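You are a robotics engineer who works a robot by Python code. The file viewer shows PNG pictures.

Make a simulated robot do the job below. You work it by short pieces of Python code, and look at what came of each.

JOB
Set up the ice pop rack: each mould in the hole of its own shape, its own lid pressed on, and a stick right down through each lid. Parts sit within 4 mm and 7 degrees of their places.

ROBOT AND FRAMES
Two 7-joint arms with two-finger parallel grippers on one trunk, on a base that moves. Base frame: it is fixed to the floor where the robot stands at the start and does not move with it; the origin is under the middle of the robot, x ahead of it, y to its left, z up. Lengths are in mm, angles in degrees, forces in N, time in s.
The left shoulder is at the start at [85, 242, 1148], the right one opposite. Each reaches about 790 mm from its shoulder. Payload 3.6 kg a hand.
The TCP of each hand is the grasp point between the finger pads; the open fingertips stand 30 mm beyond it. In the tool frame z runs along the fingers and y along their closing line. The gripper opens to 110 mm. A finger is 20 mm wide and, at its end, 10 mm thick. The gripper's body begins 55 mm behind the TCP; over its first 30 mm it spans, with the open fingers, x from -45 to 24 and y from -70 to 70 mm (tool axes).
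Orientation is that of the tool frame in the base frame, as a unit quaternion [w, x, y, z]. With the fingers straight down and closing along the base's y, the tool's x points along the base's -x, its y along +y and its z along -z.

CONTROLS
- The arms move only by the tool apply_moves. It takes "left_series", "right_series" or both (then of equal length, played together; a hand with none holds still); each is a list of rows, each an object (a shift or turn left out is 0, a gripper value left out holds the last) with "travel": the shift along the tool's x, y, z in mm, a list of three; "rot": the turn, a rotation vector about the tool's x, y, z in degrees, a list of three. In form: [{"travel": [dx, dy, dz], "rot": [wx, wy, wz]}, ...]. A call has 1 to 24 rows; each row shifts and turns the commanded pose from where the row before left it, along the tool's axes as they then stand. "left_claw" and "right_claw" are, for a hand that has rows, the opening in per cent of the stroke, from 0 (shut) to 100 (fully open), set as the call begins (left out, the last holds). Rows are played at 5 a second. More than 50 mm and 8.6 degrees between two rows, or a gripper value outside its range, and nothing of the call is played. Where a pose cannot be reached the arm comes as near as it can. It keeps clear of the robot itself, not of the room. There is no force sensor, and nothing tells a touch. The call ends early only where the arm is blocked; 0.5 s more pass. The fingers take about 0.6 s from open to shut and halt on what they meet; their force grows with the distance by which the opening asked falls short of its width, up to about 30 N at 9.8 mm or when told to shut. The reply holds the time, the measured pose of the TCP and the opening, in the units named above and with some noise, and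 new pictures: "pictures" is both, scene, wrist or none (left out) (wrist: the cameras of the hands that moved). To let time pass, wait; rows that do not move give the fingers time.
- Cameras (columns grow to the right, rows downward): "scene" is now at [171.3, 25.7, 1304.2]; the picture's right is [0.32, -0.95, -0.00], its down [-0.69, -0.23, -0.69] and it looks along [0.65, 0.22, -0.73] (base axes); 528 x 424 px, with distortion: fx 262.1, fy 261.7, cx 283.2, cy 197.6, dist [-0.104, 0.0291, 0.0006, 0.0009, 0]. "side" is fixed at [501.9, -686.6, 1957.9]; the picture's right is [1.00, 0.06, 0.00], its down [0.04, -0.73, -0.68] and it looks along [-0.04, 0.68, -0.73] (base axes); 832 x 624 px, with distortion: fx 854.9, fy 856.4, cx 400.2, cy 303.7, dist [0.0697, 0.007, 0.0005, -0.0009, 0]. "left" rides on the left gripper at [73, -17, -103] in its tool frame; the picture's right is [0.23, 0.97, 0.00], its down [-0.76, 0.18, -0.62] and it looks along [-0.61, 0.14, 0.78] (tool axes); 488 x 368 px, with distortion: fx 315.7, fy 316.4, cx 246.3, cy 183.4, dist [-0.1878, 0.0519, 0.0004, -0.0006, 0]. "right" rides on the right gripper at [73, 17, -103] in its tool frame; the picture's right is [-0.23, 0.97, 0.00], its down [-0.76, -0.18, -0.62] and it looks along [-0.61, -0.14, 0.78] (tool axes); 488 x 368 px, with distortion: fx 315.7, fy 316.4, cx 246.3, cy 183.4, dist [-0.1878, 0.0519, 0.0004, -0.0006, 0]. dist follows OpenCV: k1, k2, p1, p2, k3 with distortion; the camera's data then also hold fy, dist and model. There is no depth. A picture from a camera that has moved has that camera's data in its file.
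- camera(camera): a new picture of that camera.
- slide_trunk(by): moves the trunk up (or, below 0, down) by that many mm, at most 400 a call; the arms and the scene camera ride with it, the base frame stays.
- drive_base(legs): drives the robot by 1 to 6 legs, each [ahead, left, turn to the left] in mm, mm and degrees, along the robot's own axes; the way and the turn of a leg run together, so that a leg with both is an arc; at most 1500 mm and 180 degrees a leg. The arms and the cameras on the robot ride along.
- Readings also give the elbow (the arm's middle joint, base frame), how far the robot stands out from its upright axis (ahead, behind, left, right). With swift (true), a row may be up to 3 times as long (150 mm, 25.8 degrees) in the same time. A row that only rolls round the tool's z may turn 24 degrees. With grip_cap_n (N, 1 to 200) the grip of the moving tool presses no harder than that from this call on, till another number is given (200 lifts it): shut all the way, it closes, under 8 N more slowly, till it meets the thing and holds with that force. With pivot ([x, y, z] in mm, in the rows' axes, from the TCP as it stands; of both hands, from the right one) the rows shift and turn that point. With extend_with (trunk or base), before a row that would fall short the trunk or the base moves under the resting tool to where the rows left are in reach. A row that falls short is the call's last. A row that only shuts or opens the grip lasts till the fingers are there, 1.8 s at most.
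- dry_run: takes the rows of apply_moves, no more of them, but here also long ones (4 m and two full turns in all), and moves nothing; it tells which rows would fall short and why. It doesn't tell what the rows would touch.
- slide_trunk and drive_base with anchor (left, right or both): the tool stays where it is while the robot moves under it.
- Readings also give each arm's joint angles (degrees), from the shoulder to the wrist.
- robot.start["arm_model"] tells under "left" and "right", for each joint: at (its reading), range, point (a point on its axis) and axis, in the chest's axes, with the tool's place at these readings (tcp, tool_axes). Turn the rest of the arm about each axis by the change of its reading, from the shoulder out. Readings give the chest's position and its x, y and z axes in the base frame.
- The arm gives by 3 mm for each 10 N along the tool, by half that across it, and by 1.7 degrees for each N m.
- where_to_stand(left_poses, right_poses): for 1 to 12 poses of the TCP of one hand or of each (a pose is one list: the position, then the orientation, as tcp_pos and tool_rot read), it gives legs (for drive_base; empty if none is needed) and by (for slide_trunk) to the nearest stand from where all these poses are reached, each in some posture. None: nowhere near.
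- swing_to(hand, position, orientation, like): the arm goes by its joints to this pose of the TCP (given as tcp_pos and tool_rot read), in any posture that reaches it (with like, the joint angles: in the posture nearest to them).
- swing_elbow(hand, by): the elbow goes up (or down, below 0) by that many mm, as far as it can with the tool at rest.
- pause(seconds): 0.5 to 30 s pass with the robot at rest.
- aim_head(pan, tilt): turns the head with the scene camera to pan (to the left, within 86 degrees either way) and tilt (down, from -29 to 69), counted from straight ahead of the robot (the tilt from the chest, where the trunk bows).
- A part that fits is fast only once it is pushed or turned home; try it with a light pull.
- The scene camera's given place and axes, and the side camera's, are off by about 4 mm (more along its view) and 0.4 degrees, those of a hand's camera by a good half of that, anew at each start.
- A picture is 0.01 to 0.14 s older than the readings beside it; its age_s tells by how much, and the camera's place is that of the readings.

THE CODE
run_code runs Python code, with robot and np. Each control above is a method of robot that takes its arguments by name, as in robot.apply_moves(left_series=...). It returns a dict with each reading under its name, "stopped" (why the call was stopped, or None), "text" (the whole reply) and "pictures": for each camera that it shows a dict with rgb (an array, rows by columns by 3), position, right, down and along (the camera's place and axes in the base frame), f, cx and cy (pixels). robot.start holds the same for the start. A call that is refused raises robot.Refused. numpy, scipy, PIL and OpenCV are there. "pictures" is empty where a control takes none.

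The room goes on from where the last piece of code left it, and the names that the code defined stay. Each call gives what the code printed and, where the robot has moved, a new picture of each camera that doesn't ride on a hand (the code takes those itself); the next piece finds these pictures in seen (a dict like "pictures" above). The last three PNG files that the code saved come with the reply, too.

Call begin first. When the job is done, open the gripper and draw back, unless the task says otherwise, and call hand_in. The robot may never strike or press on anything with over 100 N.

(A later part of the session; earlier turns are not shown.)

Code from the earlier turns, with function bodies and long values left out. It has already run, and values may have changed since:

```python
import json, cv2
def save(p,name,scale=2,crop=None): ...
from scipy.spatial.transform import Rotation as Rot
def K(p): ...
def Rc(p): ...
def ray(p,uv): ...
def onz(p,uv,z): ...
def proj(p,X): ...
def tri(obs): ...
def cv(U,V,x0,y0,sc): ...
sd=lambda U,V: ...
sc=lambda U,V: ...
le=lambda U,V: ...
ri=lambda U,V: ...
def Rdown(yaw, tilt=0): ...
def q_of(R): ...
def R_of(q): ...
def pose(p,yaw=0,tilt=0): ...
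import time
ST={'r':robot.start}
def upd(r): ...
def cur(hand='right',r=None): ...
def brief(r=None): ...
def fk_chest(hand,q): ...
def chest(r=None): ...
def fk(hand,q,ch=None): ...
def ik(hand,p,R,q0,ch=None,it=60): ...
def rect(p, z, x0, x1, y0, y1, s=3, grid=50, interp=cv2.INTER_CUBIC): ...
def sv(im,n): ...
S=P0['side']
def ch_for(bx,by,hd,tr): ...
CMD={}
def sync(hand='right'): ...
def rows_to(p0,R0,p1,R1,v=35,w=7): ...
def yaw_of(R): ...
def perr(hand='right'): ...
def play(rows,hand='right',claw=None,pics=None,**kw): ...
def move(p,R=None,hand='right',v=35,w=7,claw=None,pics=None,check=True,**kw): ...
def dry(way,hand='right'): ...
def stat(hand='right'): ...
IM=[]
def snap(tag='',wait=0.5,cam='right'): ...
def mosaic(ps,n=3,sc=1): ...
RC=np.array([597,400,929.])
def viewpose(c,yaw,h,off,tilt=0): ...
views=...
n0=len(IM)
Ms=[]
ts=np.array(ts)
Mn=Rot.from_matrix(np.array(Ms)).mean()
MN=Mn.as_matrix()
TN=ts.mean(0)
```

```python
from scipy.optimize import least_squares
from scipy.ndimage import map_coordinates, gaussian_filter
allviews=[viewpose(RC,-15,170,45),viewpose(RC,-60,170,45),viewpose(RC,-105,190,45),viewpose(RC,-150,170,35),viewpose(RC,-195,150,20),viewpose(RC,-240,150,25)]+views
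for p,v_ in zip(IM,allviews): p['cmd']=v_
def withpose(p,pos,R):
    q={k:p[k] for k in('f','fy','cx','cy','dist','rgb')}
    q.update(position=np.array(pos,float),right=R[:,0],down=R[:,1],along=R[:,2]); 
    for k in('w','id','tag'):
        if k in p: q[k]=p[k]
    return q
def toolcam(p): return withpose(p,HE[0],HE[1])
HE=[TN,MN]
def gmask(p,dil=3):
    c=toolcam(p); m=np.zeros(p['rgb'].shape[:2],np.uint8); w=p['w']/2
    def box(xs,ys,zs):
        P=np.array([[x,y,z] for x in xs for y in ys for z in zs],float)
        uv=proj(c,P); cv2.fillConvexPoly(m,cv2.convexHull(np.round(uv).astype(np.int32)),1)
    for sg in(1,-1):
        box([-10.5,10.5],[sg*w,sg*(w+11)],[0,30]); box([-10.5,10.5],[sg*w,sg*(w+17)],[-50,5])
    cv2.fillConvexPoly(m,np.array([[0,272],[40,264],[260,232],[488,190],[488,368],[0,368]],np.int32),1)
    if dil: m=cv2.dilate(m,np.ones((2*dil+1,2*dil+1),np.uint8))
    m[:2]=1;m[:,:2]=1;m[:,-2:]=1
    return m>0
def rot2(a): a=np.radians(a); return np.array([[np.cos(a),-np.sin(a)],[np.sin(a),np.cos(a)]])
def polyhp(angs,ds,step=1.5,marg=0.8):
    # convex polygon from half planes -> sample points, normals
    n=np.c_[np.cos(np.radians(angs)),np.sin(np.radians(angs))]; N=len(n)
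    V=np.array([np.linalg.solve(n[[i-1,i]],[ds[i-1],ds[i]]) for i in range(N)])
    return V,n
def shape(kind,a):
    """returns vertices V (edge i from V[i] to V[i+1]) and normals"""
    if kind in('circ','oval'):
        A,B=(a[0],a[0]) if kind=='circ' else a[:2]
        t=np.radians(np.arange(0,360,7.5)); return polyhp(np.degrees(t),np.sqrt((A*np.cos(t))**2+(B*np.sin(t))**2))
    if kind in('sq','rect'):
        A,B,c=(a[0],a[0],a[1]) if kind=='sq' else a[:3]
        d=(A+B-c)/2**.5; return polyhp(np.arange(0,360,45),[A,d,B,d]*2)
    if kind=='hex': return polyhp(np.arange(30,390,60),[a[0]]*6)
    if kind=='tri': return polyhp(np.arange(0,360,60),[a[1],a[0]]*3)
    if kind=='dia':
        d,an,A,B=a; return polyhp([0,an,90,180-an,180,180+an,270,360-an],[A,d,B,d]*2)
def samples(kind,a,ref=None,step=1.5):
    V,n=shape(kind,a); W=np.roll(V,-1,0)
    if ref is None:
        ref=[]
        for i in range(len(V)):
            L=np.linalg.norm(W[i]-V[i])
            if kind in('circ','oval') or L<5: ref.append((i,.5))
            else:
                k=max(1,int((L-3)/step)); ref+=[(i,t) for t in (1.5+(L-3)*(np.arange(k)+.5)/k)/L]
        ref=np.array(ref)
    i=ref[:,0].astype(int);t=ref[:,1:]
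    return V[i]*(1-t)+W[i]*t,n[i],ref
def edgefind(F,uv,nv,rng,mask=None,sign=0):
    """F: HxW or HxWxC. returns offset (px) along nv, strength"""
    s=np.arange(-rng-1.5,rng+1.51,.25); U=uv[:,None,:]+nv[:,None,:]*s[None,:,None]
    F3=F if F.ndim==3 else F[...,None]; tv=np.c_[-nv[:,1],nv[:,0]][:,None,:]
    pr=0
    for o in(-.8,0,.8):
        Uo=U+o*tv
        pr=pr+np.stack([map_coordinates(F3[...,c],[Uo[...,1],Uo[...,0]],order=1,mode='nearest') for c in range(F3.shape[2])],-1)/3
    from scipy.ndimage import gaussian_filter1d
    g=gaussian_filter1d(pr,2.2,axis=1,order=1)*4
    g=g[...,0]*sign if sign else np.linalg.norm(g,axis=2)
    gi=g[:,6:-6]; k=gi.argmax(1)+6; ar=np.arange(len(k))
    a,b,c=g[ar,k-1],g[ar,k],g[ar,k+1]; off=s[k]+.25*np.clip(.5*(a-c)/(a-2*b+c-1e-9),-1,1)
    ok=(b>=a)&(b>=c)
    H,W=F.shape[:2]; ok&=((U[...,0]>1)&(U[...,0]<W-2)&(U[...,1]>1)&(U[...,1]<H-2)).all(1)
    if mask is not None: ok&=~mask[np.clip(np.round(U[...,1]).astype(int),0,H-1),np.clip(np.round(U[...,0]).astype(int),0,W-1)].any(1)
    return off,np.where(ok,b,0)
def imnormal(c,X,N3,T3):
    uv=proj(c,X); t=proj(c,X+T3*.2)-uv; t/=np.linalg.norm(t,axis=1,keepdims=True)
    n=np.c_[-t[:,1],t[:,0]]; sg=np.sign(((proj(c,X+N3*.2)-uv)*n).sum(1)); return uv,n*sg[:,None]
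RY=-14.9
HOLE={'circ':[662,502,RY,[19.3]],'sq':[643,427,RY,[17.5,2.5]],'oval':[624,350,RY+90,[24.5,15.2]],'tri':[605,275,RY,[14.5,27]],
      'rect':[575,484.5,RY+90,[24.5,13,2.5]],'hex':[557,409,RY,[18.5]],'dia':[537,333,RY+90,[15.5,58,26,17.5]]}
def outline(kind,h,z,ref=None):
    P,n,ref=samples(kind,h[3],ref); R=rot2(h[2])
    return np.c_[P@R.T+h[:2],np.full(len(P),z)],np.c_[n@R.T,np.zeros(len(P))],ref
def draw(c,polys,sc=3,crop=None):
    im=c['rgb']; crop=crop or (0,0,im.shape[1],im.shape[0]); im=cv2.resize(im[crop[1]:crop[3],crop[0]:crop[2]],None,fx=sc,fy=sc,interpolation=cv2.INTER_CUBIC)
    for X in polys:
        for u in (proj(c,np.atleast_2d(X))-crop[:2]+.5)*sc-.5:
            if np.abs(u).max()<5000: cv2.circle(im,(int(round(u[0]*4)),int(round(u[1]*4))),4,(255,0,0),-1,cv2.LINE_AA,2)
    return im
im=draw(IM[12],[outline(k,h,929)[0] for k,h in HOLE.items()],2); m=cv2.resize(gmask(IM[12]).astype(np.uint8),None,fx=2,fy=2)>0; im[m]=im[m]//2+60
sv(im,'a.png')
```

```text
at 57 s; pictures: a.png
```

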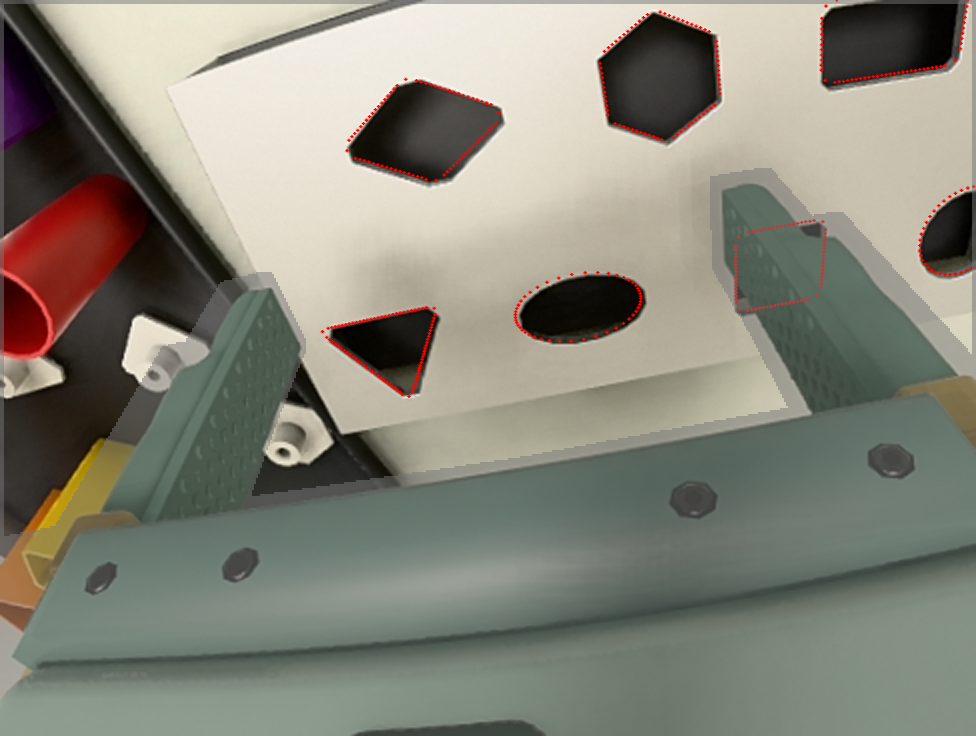

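```python
def gray(p): return p['rgb'].astype(float).mean(2)
def cam_tool(p):  # tool pose implied by the camera reading
    R=Rc(p)@MN.T; return p['position']-R@np.array([73,17,-103.]),R
def rv2R(v): return Rot.from_rotvec(np.radians(v)).as_matrix()
def camfrom(p,tp,tR,he): return withpose(p,tp+tR@he[0],tR@he[1])
def hole_meas(p,c,H,z,rng,kinds=None):
    out=[];G=gray(p);m=gmask(p)
    for k,h in H.items():
        if kinds and k not in kinds: continue
        X,N,ref=outline(k,h,z); T=np.c_[-N[:,1],N[:,0],N[:,2]]
        d=c['position']-X; near=(d*N).sum(1)/d[:,2]>-0.03
        uv,nv=imnormal(c,X,N,T); off,st=edgefind(G,uv,nv,rng,m,1)
        ok=near&(st>15)
        if ok.sum()>3: out.append((k,ref[ok],(uv+nv*off[:,None])[ok],nv[ok]))
    return out
KS=list(HOLE)
def unpack(x):
    he=[np.array([73,17,-103.])+x[:3],rv2R(x[3:6])@MN]; z=x[6]; ry=x[7]; i=8;H={}
    for k in KS:
        n=len(HOLE[k][3]); H[k]=[x[i],x[i+1],ry+(90 if k in('oval','rect','dia') else 0),list(x[i+2:i+2+n])]; i+=2+n
    return he,z,H,x[i:].reshape(-1,6)
CAL=IM[:15]
x0=np.r_[np.zeros(6),928,RY,np.concatenate([np.r_[HOLE[k][:2],HOLE[k][3]] for k in KS]),np.zeros(6*len(CAL))]
src=[cam_tool(p) for p in CAL]
def cams(x):
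    he,z,H,D=unpack(x); return [camfrom(p,s_[0]+d[:3],rv2R(d[3:])@s_[1],he) for p,s_,d in zip(CAL,src,D)]
def resid(x,M,sp=1.0,sr=.1):
    he,z,H,D=unpack(x); r=[]; O={k:outline(k,H[k],z,REF[k])[0] for k in KS}
    for c,ms in zip(cams(x),M):
        X=np.vstack([O[k][ix] for k,ix,uv,nv in ms]); uv=np.vstack([m[2] for m in ms]); nv=np.vstack([m[3] for m in ms])
        r.append(((proj(c,X)-uv)*nv).sum(1)/0.5)
    return np.r_[np.concatenate(r),(D/[sp,sp,sp,sr,sr,sr]).ravel()*.5,x[:3]/5,x[3:6]/.6]
x=x0
for rng in(5,3,2):
    he,z,H,D=unpack(x); REF={k:outline(k,H[k],z)[2] for k in KS}
    M=[]
    for p,c in zip(CAL,cams(x)):
        ms=hole_meas(p,c,H,z,rng)
        M.append([(k,np.array([np.where((REF[k]==r_).all(1))[0][0] for r_ in ref]),uv,nv) for k,ref,uv,nv in ms])
    t0=time.time(); sol=least_squares(resid,x,args=(M,),loss='soft_l1',max_nfev=12,x_scale='jac'); x=sol.x
    n=len(sol.fun)-6*len(CAL)-6
    print(rng,n,'rms px',np.sqrt(np.mean(sol.fun[:n]**2))*.5,time.time()-t0)
he,z,H,D=unpack(x); print('he',x[:6],'z',z)
for k in KS: print(k,np.array(H[k][:3]),np.array(H[k][3]))
print(D)
```

```text
5 2817 rms px 0.25252661678944277 13.309324264526367
3 2751 rms px 0.09504967101912865 9.268093347549438
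2 2794 rms px 0.09508461942639687 4.8124120235443115
he [ 1.41 -1.07 -0.67 -0.33  0.01  0.12] z 929.6885317608345
circ [662.32 502.17 -14.47] [19.2]
sq [642.95 427.01 -14.47] [17.81  3.04]
oval [623.59 351.9   75.53] [24.8  14.98]
tri [604.11 276.75 -14.47] [15.46 25.02]
rect [575.51 484.46  75.53] [24.43 13.28  3.01]
hex [556.21 409.29 -14.47] [18.73]
dia [536.75 334.17  75.53] [16.74 56.03 25.98 17.49]
[[-0.03 -0.7   0.38  0.08 -0.08  0.  ]
 [ 0.08 -0.25  0.72  0.07 -0.01 -0.03]
 [ 0.14  0.04 -0.16  0.03 -0.02 -0.03]
 [-0.16  0.18  0.08 -0.04 -0.02 -0.05]
 [ 0.33 -0.76 -0.04 -0.03 -0.12  0.03]
 [ 0.23 -0.08  0.06  0.02 -0.02 -0.01]
 [-0.51  0.15 -0.53 -0.03  0.06  0.12]
 [ 0.75  0.12  0.52  0.02 -0.05 -0.01]
 [-0.28  0.3  -0.25  0.03 -0.02  0.02]
 [-0.46 -0.17  0.23 -0.04  0.03 -0.03]
 [-0.12  0.11 -0.7  -0.05  0.03  0.03]
 [-0.79 -0.03 -0.43 -0.   -0.2   0.05]
 [-0.08  0.53 -0.59 -0.09  0.1   0.01]
 [ 0.57  0.19  0.93  0.02 -0.04 -0.  ]
 [ 0.32  0.31 -0.16 -0.01  0.   -0.09]]
at 57 s; pictures: none, as the robot has not moved
```

```python
true=[(s_[0]+d[:3],rv2R(d[3:])@s_[1]) for s_,d in zip(src,D)]
def cmp(name,L):
    E=np.array([np.r_[t[0]-l[0],np.degrees(Rot.from_matrix(t[1]@l[1].T).as_rotvec())] for t,l in zip(true,L)])
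    print(name,'mean',E.mean(0),'std',E.std(0)); return E
E1=cmp('cam',src);E2=cmp('tcp',[(p['tcp'],p['Rt']) for p in CAL]);E3=cmp('cmd',[p['cmd'] for p in CAL])
E4=cmp('fk',[fk('right',p['q'])[:2] for p in CAL])
print(E3); print(E2)
```

```text
cam mean [-0.   -0.    0.   -0.   -0.02  0.  ] std [0.4  0.34 0.47 0.05 0.07 0.05]
tcp mean [ 0.82  1.21 -0.13 -0.02 -0.01  0.  ] std [0.62 0.52 0.71 0.09 0.09 0.06]
cmd mean [-0.22  0.26  0.73  0.01  0.1  -0.12] std [0.39 0.43 0.36 0.15 0.11 0.09]
fk mean [-0.    0.62  0.6  -0.01 -0.03 -0.02] std [0.58 0.41 1.99 0.07 0.12 0.08]
[[ 0.    0.42  0.67  0.04  0.21 -0.04]
 [ 0.03  0.33  0.69  0.07  0.35 -0.1 ]
 [-0.05 -0.27  1.57 -0.17  0.14 -0.07]
 [-0.39 -0.26  0.88 -0.21  0.01 -0.17]
 [-0.73 -0.31  0.8   0.03 -0.03 -0.2 ]
 [-0.35  0.18  0.25  0.08  0.02 -0.22]
 [-0.58  0.3   0.72  0.17  0.13 -0.16]
 [ 0.06 -0.38  0.76  0.28  0.13 -0.16]
 [-0.23 -0.01  1.24 -0.19 -0.07 -0.08]
 [ 0.71  0.27  0.54  0.14  0.06 -0.04]
 [ 0.22  0.61  1.08 -0.    0.04 -0.33]
 [-0.29  0.7   0.47  0.12 -0.   -0.11]
 [-0.4   1.14  0.45  0.03  0.26 -0.02]
 [-0.91  0.39  0.81  0.08  0.21 -0.02]
 [-0.37  0.77  0.07 -0.29  0.11 -0.11]]
[[ 1.84  1.57  0.07  0.13 -0.03 -0.09]
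 [ 0.93  0.7   0.09  0.1  -0.07  0.  ]
 [ 1.5   0.29  0.97 -0.03 -0.05 -0.12]
 [ 1.32  1.04 -0.52 -0.07 -0.07  0.03]
 [-0.01  0.82 -0.7   0.01 -0.14 -0.03]
 [ 0.55  1.13  0.75 -0.07 -0.02  0.03]
 [ 1.19  0.65  0.27 -0.02  0.09 -0.02]
 [ 0.98  0.61 -0.42 -0.09  0.04  0.02]
 [ 0.6   1.13 -0.21  0.12  0.06  0.15]
 [ 1.16  1.36 -1.14 -0.06  0.07 -0.07]
 [ 0.64  2.17  0.61 -0.16  0.01  0.05]
 [ 0.34  1.67 -1.87 -0.02 -0.24  0.04]
 [ 1.63  1.8   0.25  0.11  0.01  0.04]
 [-0.19  1.36 -0.19 -0.05  0.12  0.04]
 [-0.15  1.87  0.17 -0.16  0.01 -0.03]]
at 57 s; pictures: none, as the robot has not moved
```

```python
HE=[he[0].copy(),he[1].copy()]; HOLE={k:[H[k][0],H[k][1],H[k][2],list(H[k][3])] for k in KS}; ZR=float(z)
CB=E3.mean(0)  # true - cmd
def snap(tag='',wait=0.5,cam='right'):
    if wait: upd(robot.pause(seconds=wait))
    p=dict(robot.camera(camera=cam)['pictures'][cam]); p['tag']=tag; p['cam']=cam
    if cam in('left','right'):
        p['tcp'],p['Rt']=cur(cam); p['w']=ST['r'][cam+'_grip_width']; p['q']=ST['r'][cam+'_joint angles']; p['cmd']=CMD[cam]; p['CB']=CB.copy()
    p['id']=len(IM); IM.append(p); return p
def best_tool(p):
    a=cam_tool(p); cb=p.get('CB',CB); b=(p['cmd'][0]+cb[:3],rv2R(cb[3:])@p['cmd'][1]); c=(p['tcp']+[.82,1.21,-.13],p['Rt'])
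    if np.linalg.norm(a[0]-b[0])>2.5: pos=.7*a[0]+.3*c[0]
    else: pos=.42*a[0]+.42*b[0]+.16*c[0]
    R=Rot.from_matrix(np.array([a[1],c[1]])).mean([.7,.3]).as_matrix()
    return pos,R
def wcam(p):
    tp,tR=p.get('fit') or best_tool(p); return camfrom(p,tp,tR,HE)
print('counter far edge',onz(S,[[697,597],[655,250]],885),'near',onz(S,[[268,547],[385,55]],885))
TC=np.array([560,70,930.])
views=[([480,200,1110],-60),([470,110,1110],-75),([440,60,1110],-100),([560,130,1110],-90),([640,150,1110],-60),([620,30,1110],-150),([520,60,1110],-180),([500,-10,1110],-230),([600,0,1110],-260)]
print(dry(views))
n0=len(IM)
for p_,R_ in views:
    move(p_,R_); stat(); snap('tray')
sv(mosaic(IM[n0:]),'a.png'); print(n0)
```

```text
counter far edge [[ 856.16 -176.43  885.  ]
 [ 900.83  476.79  885.  ]] near [[ 292.86 -140.93  885.  ]
 [ 366.18 1112.92  885.  ]]
every row is in reach
t 59.8 p [ 477.9  198.3 1110.6] yaw -60.4 err [-2.1 -1.7  0.6] [ 0.16  0.04 -0.41] w 110.1 q [128.5, 93.2, -83.8, 124.7, -145.3, 164.8, -128.5] elb [351.5, -17.5, 1160.1]
t 61.5 p [ 468.7  110.9 1111.4] yaw -75.0 err [-1.3  0.9  1.4] [ 0.48  0.06 -0.05] w 110.1 q [99.8, 109.5, -58.5, 120.8, -139.4, 156.2, -126.5] elb [269.9, -51.9, 1165.6]
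t 63.3 p [ 439.6   59.7 1111.3] yaw -100.5 err [-0.4 -0.3  1.3] [-0.09 -0.07 -0.46] w 110.1 q [92.4, 122.5, -54.6, 120.6, -129.3, 146.2, -105.1] elb [200.1, -58.5, 1186.5]
t 65.0 p [ 557.2  127.3 1110.1] yaw -90.3 err [-2.8 -2.7  0.1] [ 0.32  0.32 -0.32] w 110.1 q [59.8, 97.9, -25.7, 103.4, -136.9, 146.1, -107.6] elb [339.3, -22.2, 1188.8]
t 66.9 p [ 638.6  148.3 1111.4] yaw -60.2 err [-1.4 -1.7  1.4] [ 0.02  0.26 -0.16] w 110.1 q [-4.6, 108.9, 23.8, 83.9, -115.2, 123.5, -131.2] elb [384.6, 26.6, 1247.8]
t 70.5 p [ 617.5   28.8 1110. ] yaw -150.2 err [-2.5 -1.2  0. ] [ 0.28 -0.16 -0.2 ] w 110.1 q [33.6, 101.8, -8.4, 77.1, -133.0, 135.8, -65.8] elb [345.3, -11.2, 1213.0]
t 72.5 p [ 518.3   59.8 1111.1] yaw 179.8 err [-1.7 -0.2  1.1] [ 0.11 -0.11 -0.23] w 110.1 q [73.4, 113.4, -44.4, 105.7, -124.2, 134.9, -21.4] elb [262.0, -47.5, 1211.8]
t 75.5 p [ 497.3   -9.8 1110.5] yaw 129.9 err [-2.7  0.2  0.5] [ 0.31 -0.15 -0.05] w 110.1 q [82.9, 118.7, -53.9, 99.8, -130.7, 139.0, 12.6] elb [227.6, -56.8, 1203.4]
t 77.5 p [ 597.9   -0.2 1111.8] yaw 99.5 err [-2.1 -0.2  1.8] [ 0.34 -0.13 -0.51] w 110.1 q [54.4, 102.8, -26.9, 78.2, -137.7, 139.8, 38.2] elb [324.0, -26.6, 1205.4]
15
at 78 s; pictures: scene, side, a.png
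```

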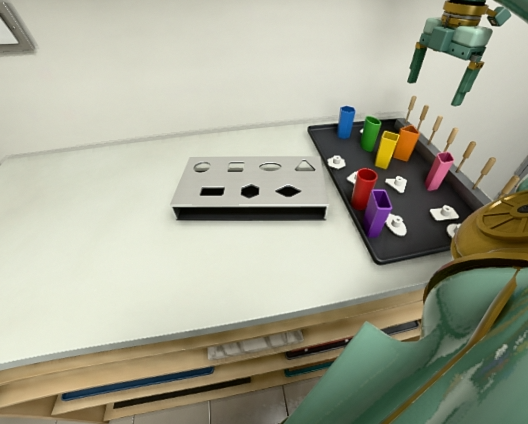

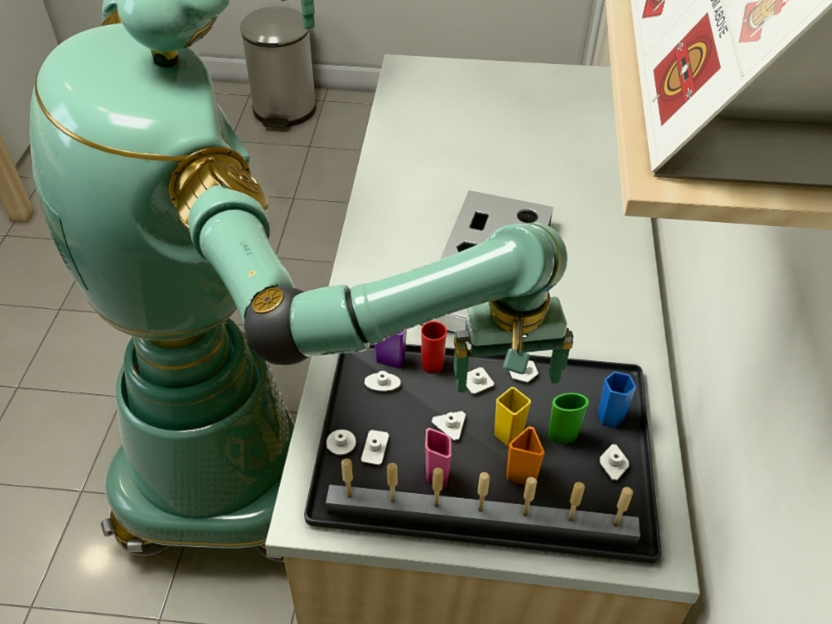

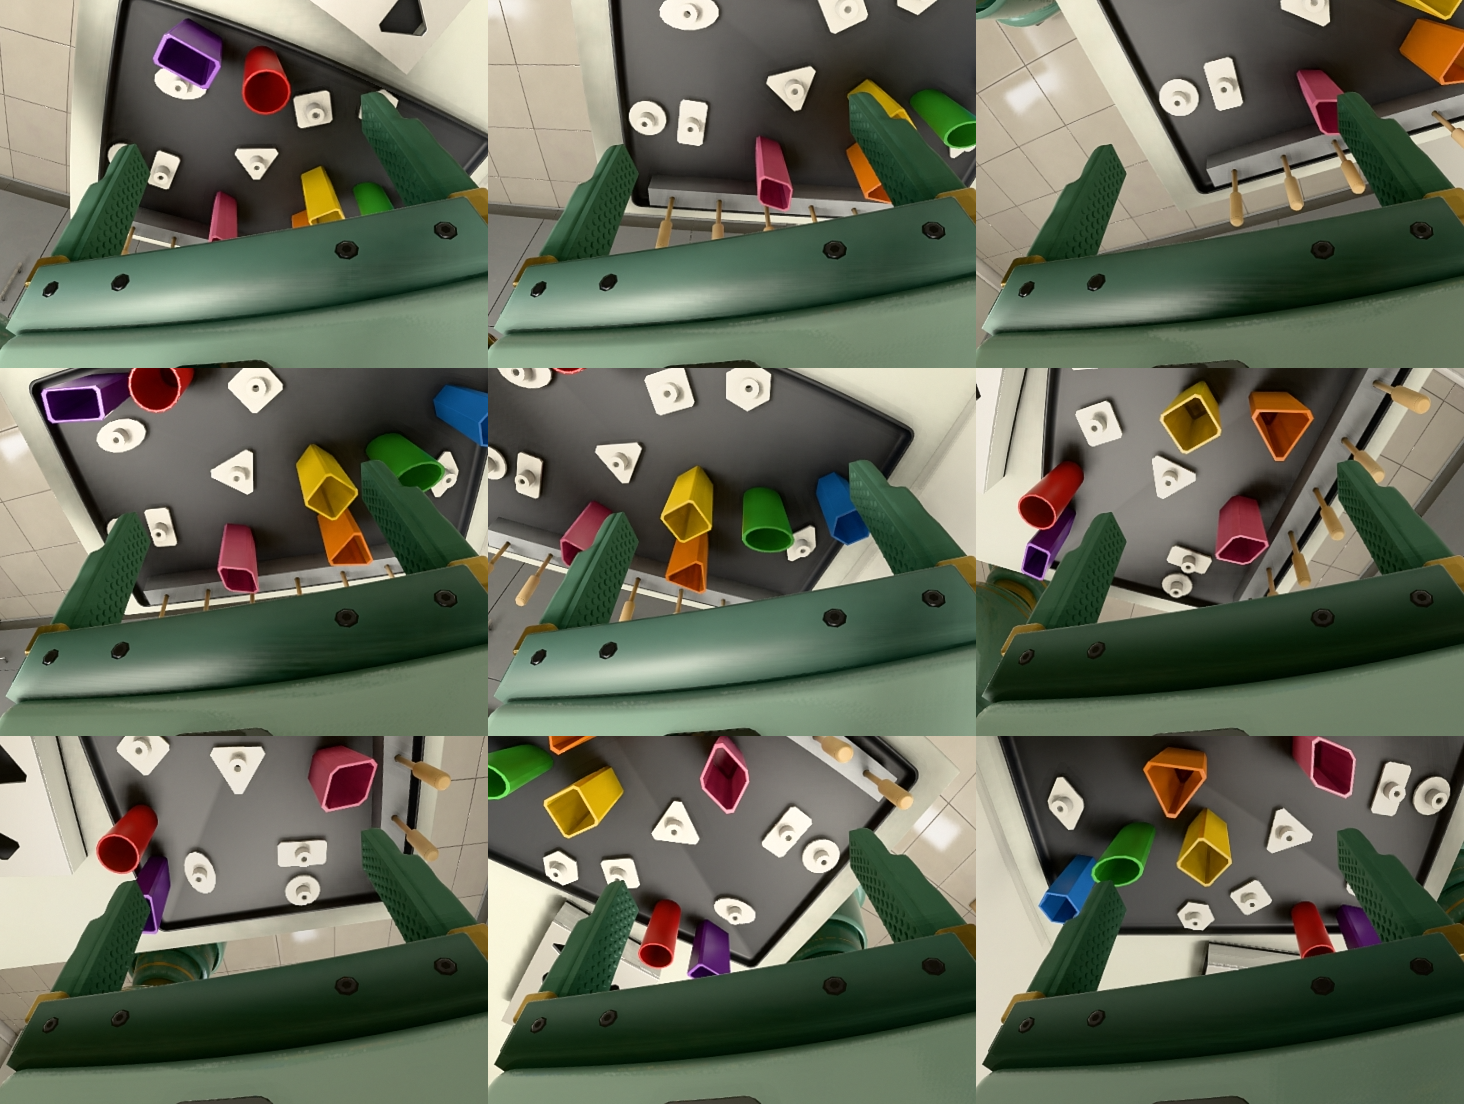

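```python
def zoom(p,X,half=45,sc=5):
    c=wcam(p) if p.get('cam')=='right' else p
    u,v=np.round(proj(c,np.array(X,float))).astype(int)
    im=np.pad(p['rgb'],((300,300),(300,300),(0,0)))[v+300-half:v+300+half,u+300-half:u+300+half]
    return cv2.resize(im,None,fx=sc,fy=sc,interpolation=cv2.INTER_CUBIC)
sv(mosaic([zoom(IM[15],[432,187,940]),zoom(IM[15],[503,182,940]),zoom(IM[16],[514,-23,930]),zoom(IM[18],[620,55,930]),zoom(IM[19],[701,56,930]),zoom(IM[23],[637,-15,940])]),'a.png')
sv(mosaic([zoom(IM[16],[531,62,900],28,8),zoom(IM[21],[421,16,900],28,8),zoom(IM[23],[645,172,900],28,8),zoom(IM[17],[394,-79,960],37,6),zoom(IM[17],[454,-83,960],37,6),zoom(IM[20],[574,-90,960],37,6)]),'b.png')
```

```text
at 78 s; pictures: a.png, b.png
```

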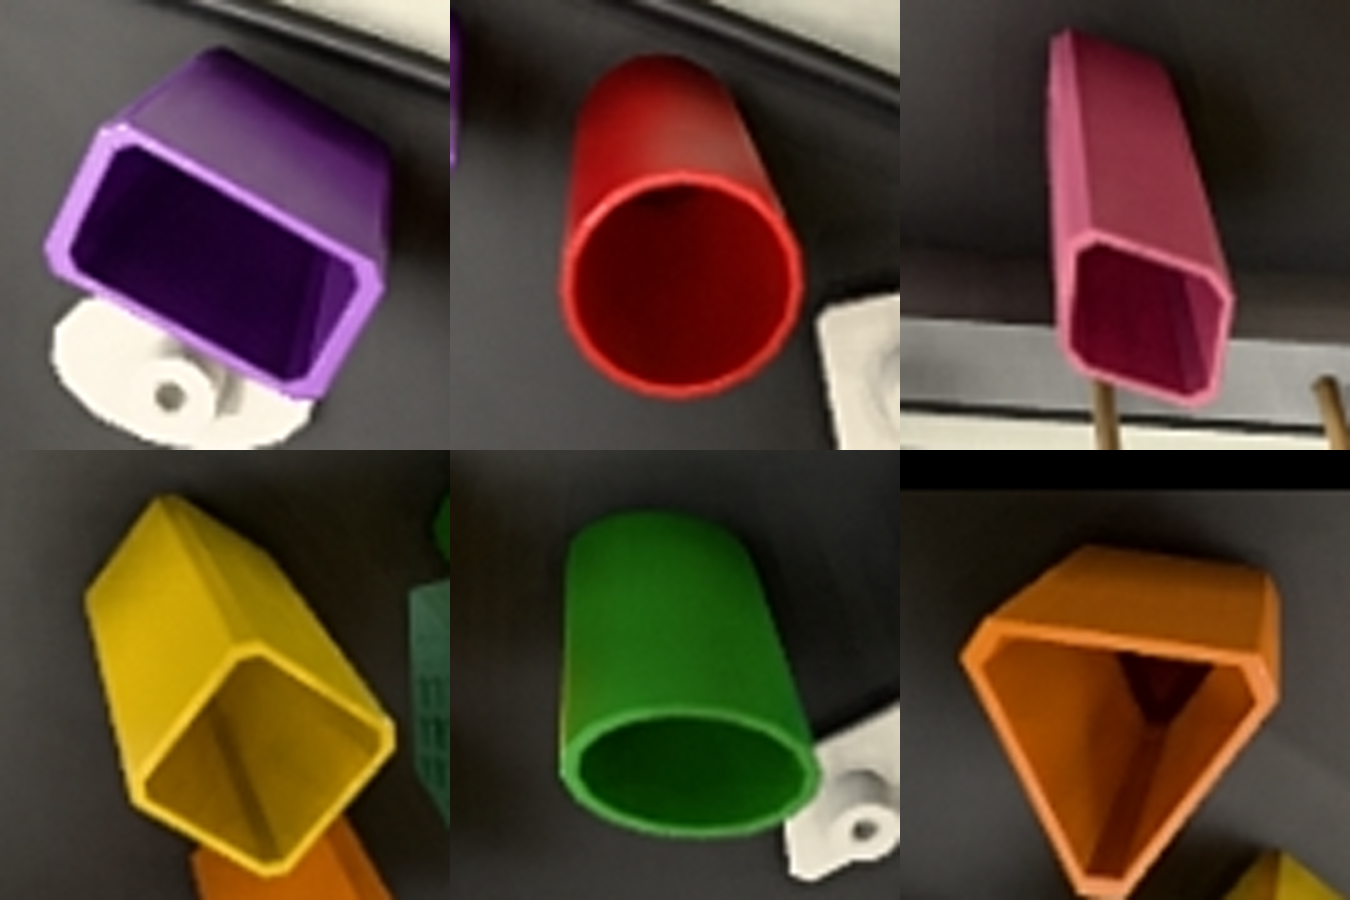

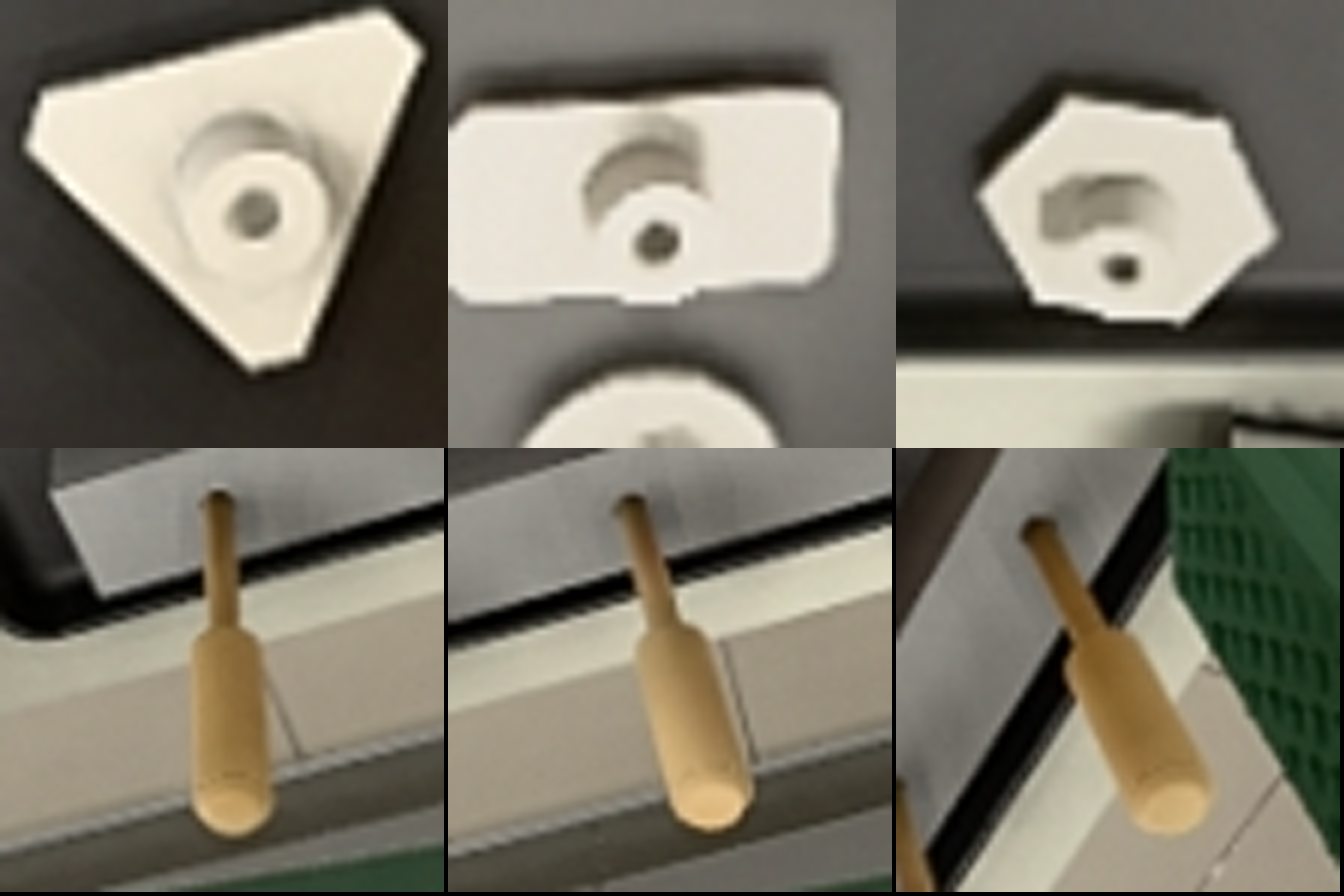

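```python
import copy
def oframe(o): return np.array(o['p'],float), rv2R([o['tilt'][0],o['tilt'][1],0])@rv2R([0,0,o['yaw'][0]])
def feat_pts(o,f,sel):
    """f: ('ring',kind,sizekey,zkey,side,sign) or ('sil',kind,sizekey0,zkey0,sizekey1,zkey1,t0,t1)"""
    if f[0]=='ring':
        P,n,_=samples(f[1],o[f[2]],sel); X=np.c_[P,np.full(len(P),o[f[3]][0])]; N=np.c_[n,np.zeros(len(n))]; T=np.c_[-n[:,1],n[:,0],np.zeros(len(n))]
    else:
        V0,n=shape(f[1],o[f[2]]);V1,_=shape(f[1],o[f[4]]); i=sel[:,0].astype(int);t=sel[:,1:]
        A=np.c_[V0[i],np.full(len(i),o[f[3]][0])];B=np.c_[V1[i],np.full(len(i),o[f[5]][0])]
        X=A*(1-t)+B*t; T=(B-A)/np.linalg.norm(B-A,axis=1,keepdims=True); nn=n[i]+n[i-1]; N=np.c_[nn/np.linalg.norm(nn,axis=1,keepdims=True),np.zeros(len(i))]
    p,R=oframe(o); return X@R.T+p,N@R.T,T@R.T
def feat_sel(o,f,c):
    p,R=oframe(o); e=(c['position']-p)@R
    if f[0]=='ring':
        P,n,ref=samples(f[1],o[f[2]]); fac=((e[:2]-P)*n).sum(1)/abs(e[2]-o[f[3]][0])
        return ref[{'near':fac>0.04,'far':fac<-0.0,'all':fac>-9}[f[4]]]
    V,n=shape(f[1],o[f[2]]); fac=((e[:2]-V)*n).sum(1)>0; idx=np.where(fac!=np.roll(fac,1))[0]
    k=max(3,int(abs(o[f[5]][0]-o[f[3]][0])*(f[7]-f[6])/3))
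    return np.array([(i,t) for i in idx for t in np.linspace(f[6],f[7],k)]).reshape(-1,2)
def measure(o,feats,c,F,mask,rng,thr=6):
    out=[]
    for f in feats:
        sel=feat_sel(o,f,c)
        if len(sel)==0: continue
        X,N,T=feat_pts(o,f,sel)
        if ((X-c['position'])@Rc(c)[:,2]<20).any(): continue
        uv,nv=imnormal(c,X,N,T); sg=f[5] if f[0]=='ring' else (f[8] if len(f)>8 else 0)
        off,st=edgefind(F.mean(2) if sg else F,uv,nv,rng,mask,sg); ok=st>thr
        if ok.sum(): out.append((f,sel[ok],(uv+nv*off[:,None])[ok],nv[ok]))
    return out
def fitobj(o,feats,views,free,rngs=(4,2.5,1.5),prior=None,verbose=False,fs=0.35):
    """views: list of (cam, mask). free: list of keys or (key,idx). prior: {key:sigma}"""
    o=copy.deepcopy(o); o0=copy.deepcopy(o); ix=[]
    for k in free:
        if isinstance(k,str): ix+=[(k,i) for i in range(len(o[k]))]
        else: ix.append(k)
    prior=prior or {}; sig=np.array([prior.get((k,i),prior.get(k,20.)) for k,i in ix]); xp=np.array([o0[k][i] for k,i in ix],float)
    def setx(x):
        for (k,i),v in zip(ix,x): o[k][i]=float(v)
    x=xp.copy(); Fs=[c['rgb'].astype(float) for c,m in views]
    for rng in rngs:
        Ms=[measure(o,feats,c,F,m,rng) for (c,m),F in zip(views,Fs)]
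        def res(x):
            setx(x); r=[]
            for (c,m),ms in zip(views,Ms):
                if not ms: continue
                X=np.vstack([feat_pts(o,f,sel)[0] for f,sel,uv,nv in ms]); r.append(((proj(c,X)-np.vstack([m[2] for m in ms]))*np.vstack([m[3] for m in ms])).sum(1))
            return np.r_[np.concatenate(r),(x-xp)/sig*1.0]
        sol=least_squares(res,x,loss='cauchy',f_scale=max(fs,rng/5),max_nfev=15); x=sol.x; setx(x)
    r=sol.fun[:-len(x)]; o['q']=(len(r),round(float(np.median(np.abs(r))),3),round(float(np.mean(np.abs(r)<.6)),2))
    try: o['sd']=np.sqrt(np.diag(np.linalg.inv(sol.jac.T@sol.jac)))*.4
    except Exception: pass
    return o
def overlay(o,feats,c,half=50,sc=5,center=None):
    Xs=[feat_pts(o,f,s_)[0] for f in feats for s_ in [feat_sel(o,f,c)] if len(s_)]
    u,v=np.round(proj(c,np.vstack(Xs)).mean(0) if center is None else proj(c,np.array(center,float))).astype(int)
    H_,W_=c['rgb'].shape[:2]; u=int(np.clip(u,half,W_-half)); v=int(np.clip(v,half,H_-half))
    im=draw(c,[],sc,(u-half,v-half,u+half,v+half))
    for X in Xs:
        for w in (proj(c,X)-[u-half,v-half]+.5)*sc-.5:
            if np.abs(w).max()<5000: cv2.circle(im,(int(round(w[0]*4)),int(round(w[1]*4))),4,(0,255,255),-1,cv2.LINE_AA,2)
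    return im
def mfeats(k): return [('ring',k,'so','zt','far',0),('ring',k,'si','zt','near',1),('ring',k,'sb','zb','near',0),('sil',k,'sb','zb','so','zt',.08,.92)]
def scl(k,a,f):
    a=list(np.array(a)*f)
    if k=='dia': a[1]/=f
    return a
def mk_mould(k,x,y,yaw):
    a=HOLE[k][3]; return dict(p=[x,y,971.],tilt=[0,0],yaw=[yaw],zt=[0.],zb=[-83.],so=scl(k,a,1.0),si=scl(k,a,.88),sb=scl(k,a,.95))
MO={'rect':mk_mould('rect',432,187,-15),'circ':mk_mould('circ',503,181,0),'dia':mk_mould('dia',514,-23,-56),'sq':mk_mould('sq',620,55,45),'tri':mk_mould('tri',638,-14,-41),'oval':mk_mould('oval',701,56,12),'hex':mk_mould('hex',775,94,-6)}
TR=IM[15:24]; TV=[(wcam(p),gmask(p)) for p in TR]
use={'rect':[0,3,7,8],'circ':[0,5,6,7,8],'dia':[1,3,5,6,7,8],'sq':[3,4,5,7,8],'tri':[3,4,5,8],'oval':[1,3,4,8],'hex':[4,8]}
ims=[]
for k in MO:
    vs=[TV[i] for i in use[k]]
    o=fitobj(MO[k],mfeats(k)[:2],vs,['p']+([] if k=='circ' else ['yaw']),rngs=(4,3))
    o=fitobj(o,mfeats(k),vs,['p','so','si','sb','zb']+([] if k=='circ' else ['yaw']),rngs=(3,2,1.5),prior={'so':1,'si':1,'sb':1,'zb':3})
    MO[k]=o; print(k,o['q'],*[ '%s %s'%(a,np.array(o[a])) for a in('p','yaw','zb','so','si','sb')],'hole',np.array(HOLE[k][3]))
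    ims.append(overlay(o,mfeats(k),vs[0][0],45,4))
sv(mosaic(ims,4),'a.png')
```

```text
rect (399, 0.149, 0.91) p [433.85 189.57 970.08] yaw [-15.41] zb [-86.94] so [24.66 11.48  1.1 ] si [21.42 11.28  2.56] sb [20.43 11.23  1.13] hole [24.43 13.28  3.01]
circ (512, 0.35, 0.72) p [501.68 182.28 967.39] yaw [0] zb [-82.89] so [19.65] si [16.97] sb [17.11] hole [19.2]
dia (742, 0.307, 0.72) p [513.78 -19.8  969.27] yaw [-54.64] zb [-85.38] so [15.02 56.03 27.79 15.73] si [15.28 55.92 23.87 16.18] sb [14.84 55.87 23.4  16.81] hole [16.74 56.03 25.98 17.49]
sq (760, 0.262, 0.76) p [619.17  56.53 968.84] yaw [46.17] zb [-85.66] so [18.53  2.91] si [16.18  2.48] sb [15.49  1.07] hole [17.81  3.04]
tri (530, 0.238, 0.77) p [635.92 -12.82 965.87] yaw [-42.64] zb [-79.1] so [16.47 25.01] si [12.52 21.75] sb [13.69 22.35] hole [15.46 25.02]
oval (338, 0.187, 0.88) p [699.66  59.15 968.01] yaw [9.89] zb [-83.45] so [25.99 14.28] si [21.88 12.83] sb [22.2  13.58] hole [24.8  14.98]
hex (174, 0.097, 0.96) p [773.12  96.29 968.41] yaw [-14.1] zb [-84.55] so [19.08] si [16.76] sb [16.46] hole [18.73]
at 78 s; pictures: a.png
```

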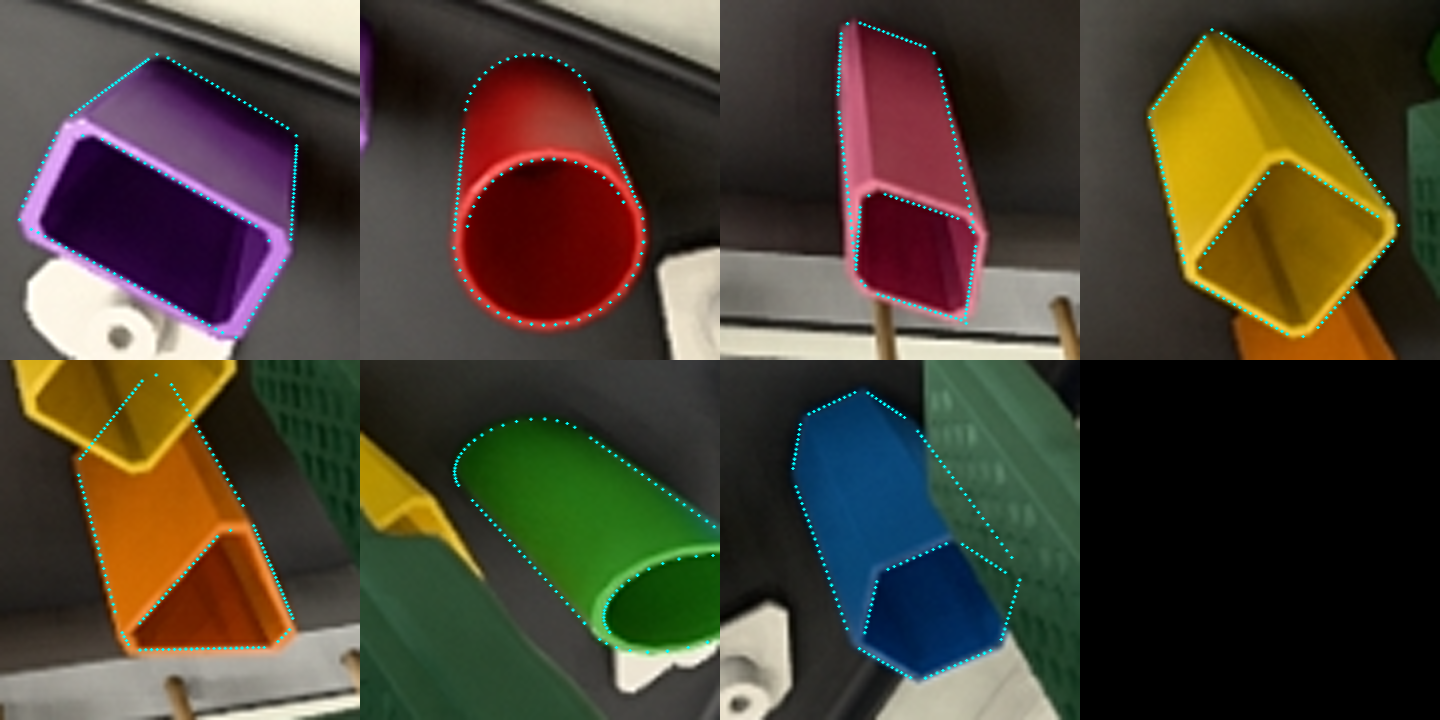

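```python
def measure(o,feats,c,F,mask,rng,thr=5):
    out=[]; G=0.5*(F.max(2)+F.mean(2))
    for f in feats:
        sel=feat_sel(o,f,c)
        if len(sel)==0: continue
        X,N,T=feat_pts(o,f,sel)
        if ((X-c['position'])@Rc(c)[:,2]<20).any(): continue
        uv,nv=imnormal(c,X,N,T); sg=f[5] if f[0]=='ring' else (f[8] if len(f)>8 else 0)
        if sg in(2,-2): off,st=edgefind(F.max(2)-F.min(2),uv,nv,rng,mask,sg//2)
        else: off,st=edgefind(G if sg else F,uv,nv,rng,mask,sg)
        ok=st>thr
        if ok.sum(): out.append((f,sel[ok],(uv+nv*off[:,None])[ok],nv[ok]))
    return out
def mfeats(k): return [('ring',k,'so','zt','far',-1),('ring',k,'si','zt','near',1),('ring',k,'so','zt','near',-1),('ring',k,'si','zt','far',1),('ring',k,'sb','zb','near',-1),('sil',k,'sb','zb','so','zt',.08,.85,-1)]
ims=[]
for k in MO:
    vs=[TV[i] for i in use[k]]
    o=mk_mould(k,*MO[k]['p'][:2],MO[k]['yaw'][0]); o['p'][2]=968.7; o['zb']=[-85.]; o['sb']=scl(k,HOLE[k][3],.87); o['so']=scl(k,HOLE[k][3],1.01)
    o=fitobj(o,mfeats(k),vs,['p']+([] if k=='circ' else ['yaw']),rngs=(2.5,2))
    o=fitobj(o,mfeats(k),vs,['p','so','si','sb','zb']+([] if k=='circ' else ['yaw']),rngs=(2,1.5),prior={'so':1,'si':1,'sb':1,'zb':3})
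    MO[k]=o; print(k,o['q'],*[ '%s %s'%(a,np.array(o[a])) for a in('p','yaw','zb','so','si','sb')],'hole',np.array(HOLE[k][3]))
    ims.append(overlay(o,mfeats(k),vs[0][0],45,4))
sv(mosaic(ims,4),'a.png')
```

```text
rect (434, 0.123, 0.87) p [433.96 189.38 969.99] yaw [-15.01] zb [-83.79] so [24.69 13.18  2.64] si [21.16 11.37  2.52] sb [20.98  9.58 -1.02] hole [24.43 13.28  3.01]
circ (519, 0.22, 0.8) p [501.66 182.2  969.16] yaw [0] zb [-83.28] so [19.86] si [17.61] sb [17.49] hole [19.2]
dia (1059, 0.297, 0.78) p [513.77 -19.79 968.81] yaw [-54.87] zb [-84.04] so [17.47 55.76 26.89 18.25] si [15.18 55.83 23.53 15.9 ] sb [15.13 54.39 24.17 16.07] hole [16.74 56.03 25.98 17.49]
sq (1040, 0.288, 0.8) p [618.94  56.63 968.89] yaw [45.96] zb [-83.98] so [18.63  2.86] si [16.26  2.51] sb [15.97  2.13] hole [17.81  3.04]
tri (785, 0.303, 0.78) p [635.73 -12.48 969.58] yaw [-42.41] zb [-78.8] so [16.07 25.92] si [13.85 22.35] sb [14.6  22.19] hole [15.46 25.02]
oval (402, 0.164, 0.93) p [699.54  59.23 968.75] yaw [9.75] zb [-83.94] so [25.87 15.51] si [22.1  13.23] sb [22.18 13.44] hole [24.8  14.98]
hex (200, 0.11, 0.9) p [773.2   96.6  968.78] yaw [-14.72] zb [-84.54] so [19.59] si [17.13] sb [16.54] hole [18.73]
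at 78 s; pictures: a.png
```

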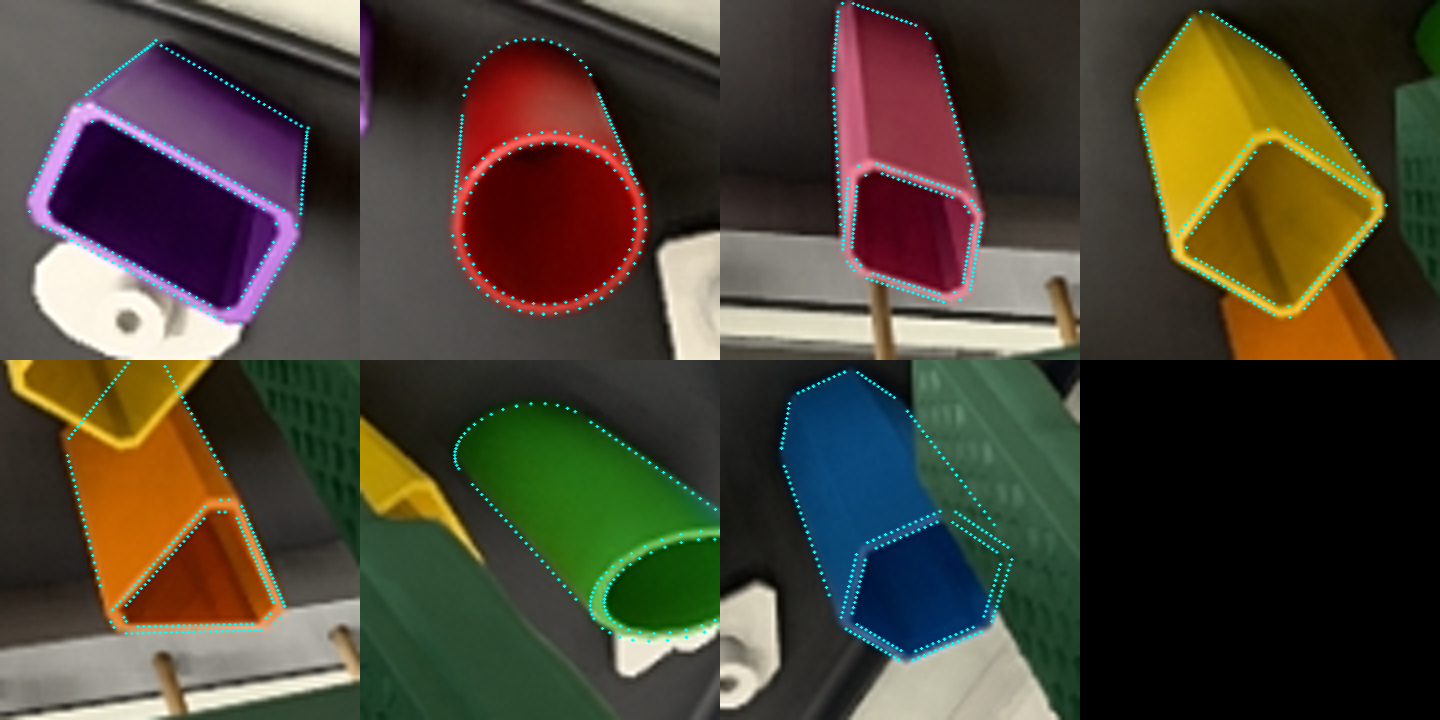

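```python
save(IM[11],'a.png',8,(40,20,160,110)); save(IM[23],'b.png',8,(220,190,380,250))
def vplane(c,o,ax,L,z0,z1,s=6):
    a=np.arange(0,L,1/s); zz=z1-np.arange(0,z1-z0,1/s); A,Z=np.meshgrid(a,zz)
    X=np.c_[o[0]+A.ravel()*ax[0],o[1]+A.ravel()*ax[1],Z.ravel()]; uv=proj(c,X).astype(np.float32)
    im=cv2.remap(c['rgb'],uv[:,0].reshape(A.shape),uv[:,1].reshape(A.shape),cv2.INTER_CUBIC)
    for z_ in np.arange(np.ceil(z0/5)*5,z1,5):
        v=int((z1-z_)*s); cv2.line(im,(0,v),(25,v),(255,0,0),1); cv2.putText(im,str(int(z_)),(27,v+4),0,.4,(255,0,0),1)
    return im
RY=HOLE['circ'][2]; U=rot2(RY)@[1,0]; V=rot2(RY)@[0,1]
RCEN=(np.array(HOLE['hex'][:2])+(np.array(HOLE['oval'][:2])+np.array(HOLE['sq'][:2]))/2)/2; print(RCEN)
for i,uv in [(12,(83,44)),(0,(72,63))]:
    X=onz(wcam(IM[i]),uv,ZR); print(X,(X[:2]-RCEN)@U,(X[:2]-RCEN)@V)
o=RCEN-80*U-170*V
sv(np.vstack([vplane(wcam(IM[11]),o,V,160,870,940),vplane(wcam(IM[0]),o,V,160,870,940)]),'c.png')
```

```text
[594.74 399.37]
[479.98 268.88 929.69] -78.50825142273914 -155.0309429504085
[478.94 272.3  929.69] -80.36797309146942 -151.975017462318
at 78 s; pictures: a.png, b.png, c.png
```

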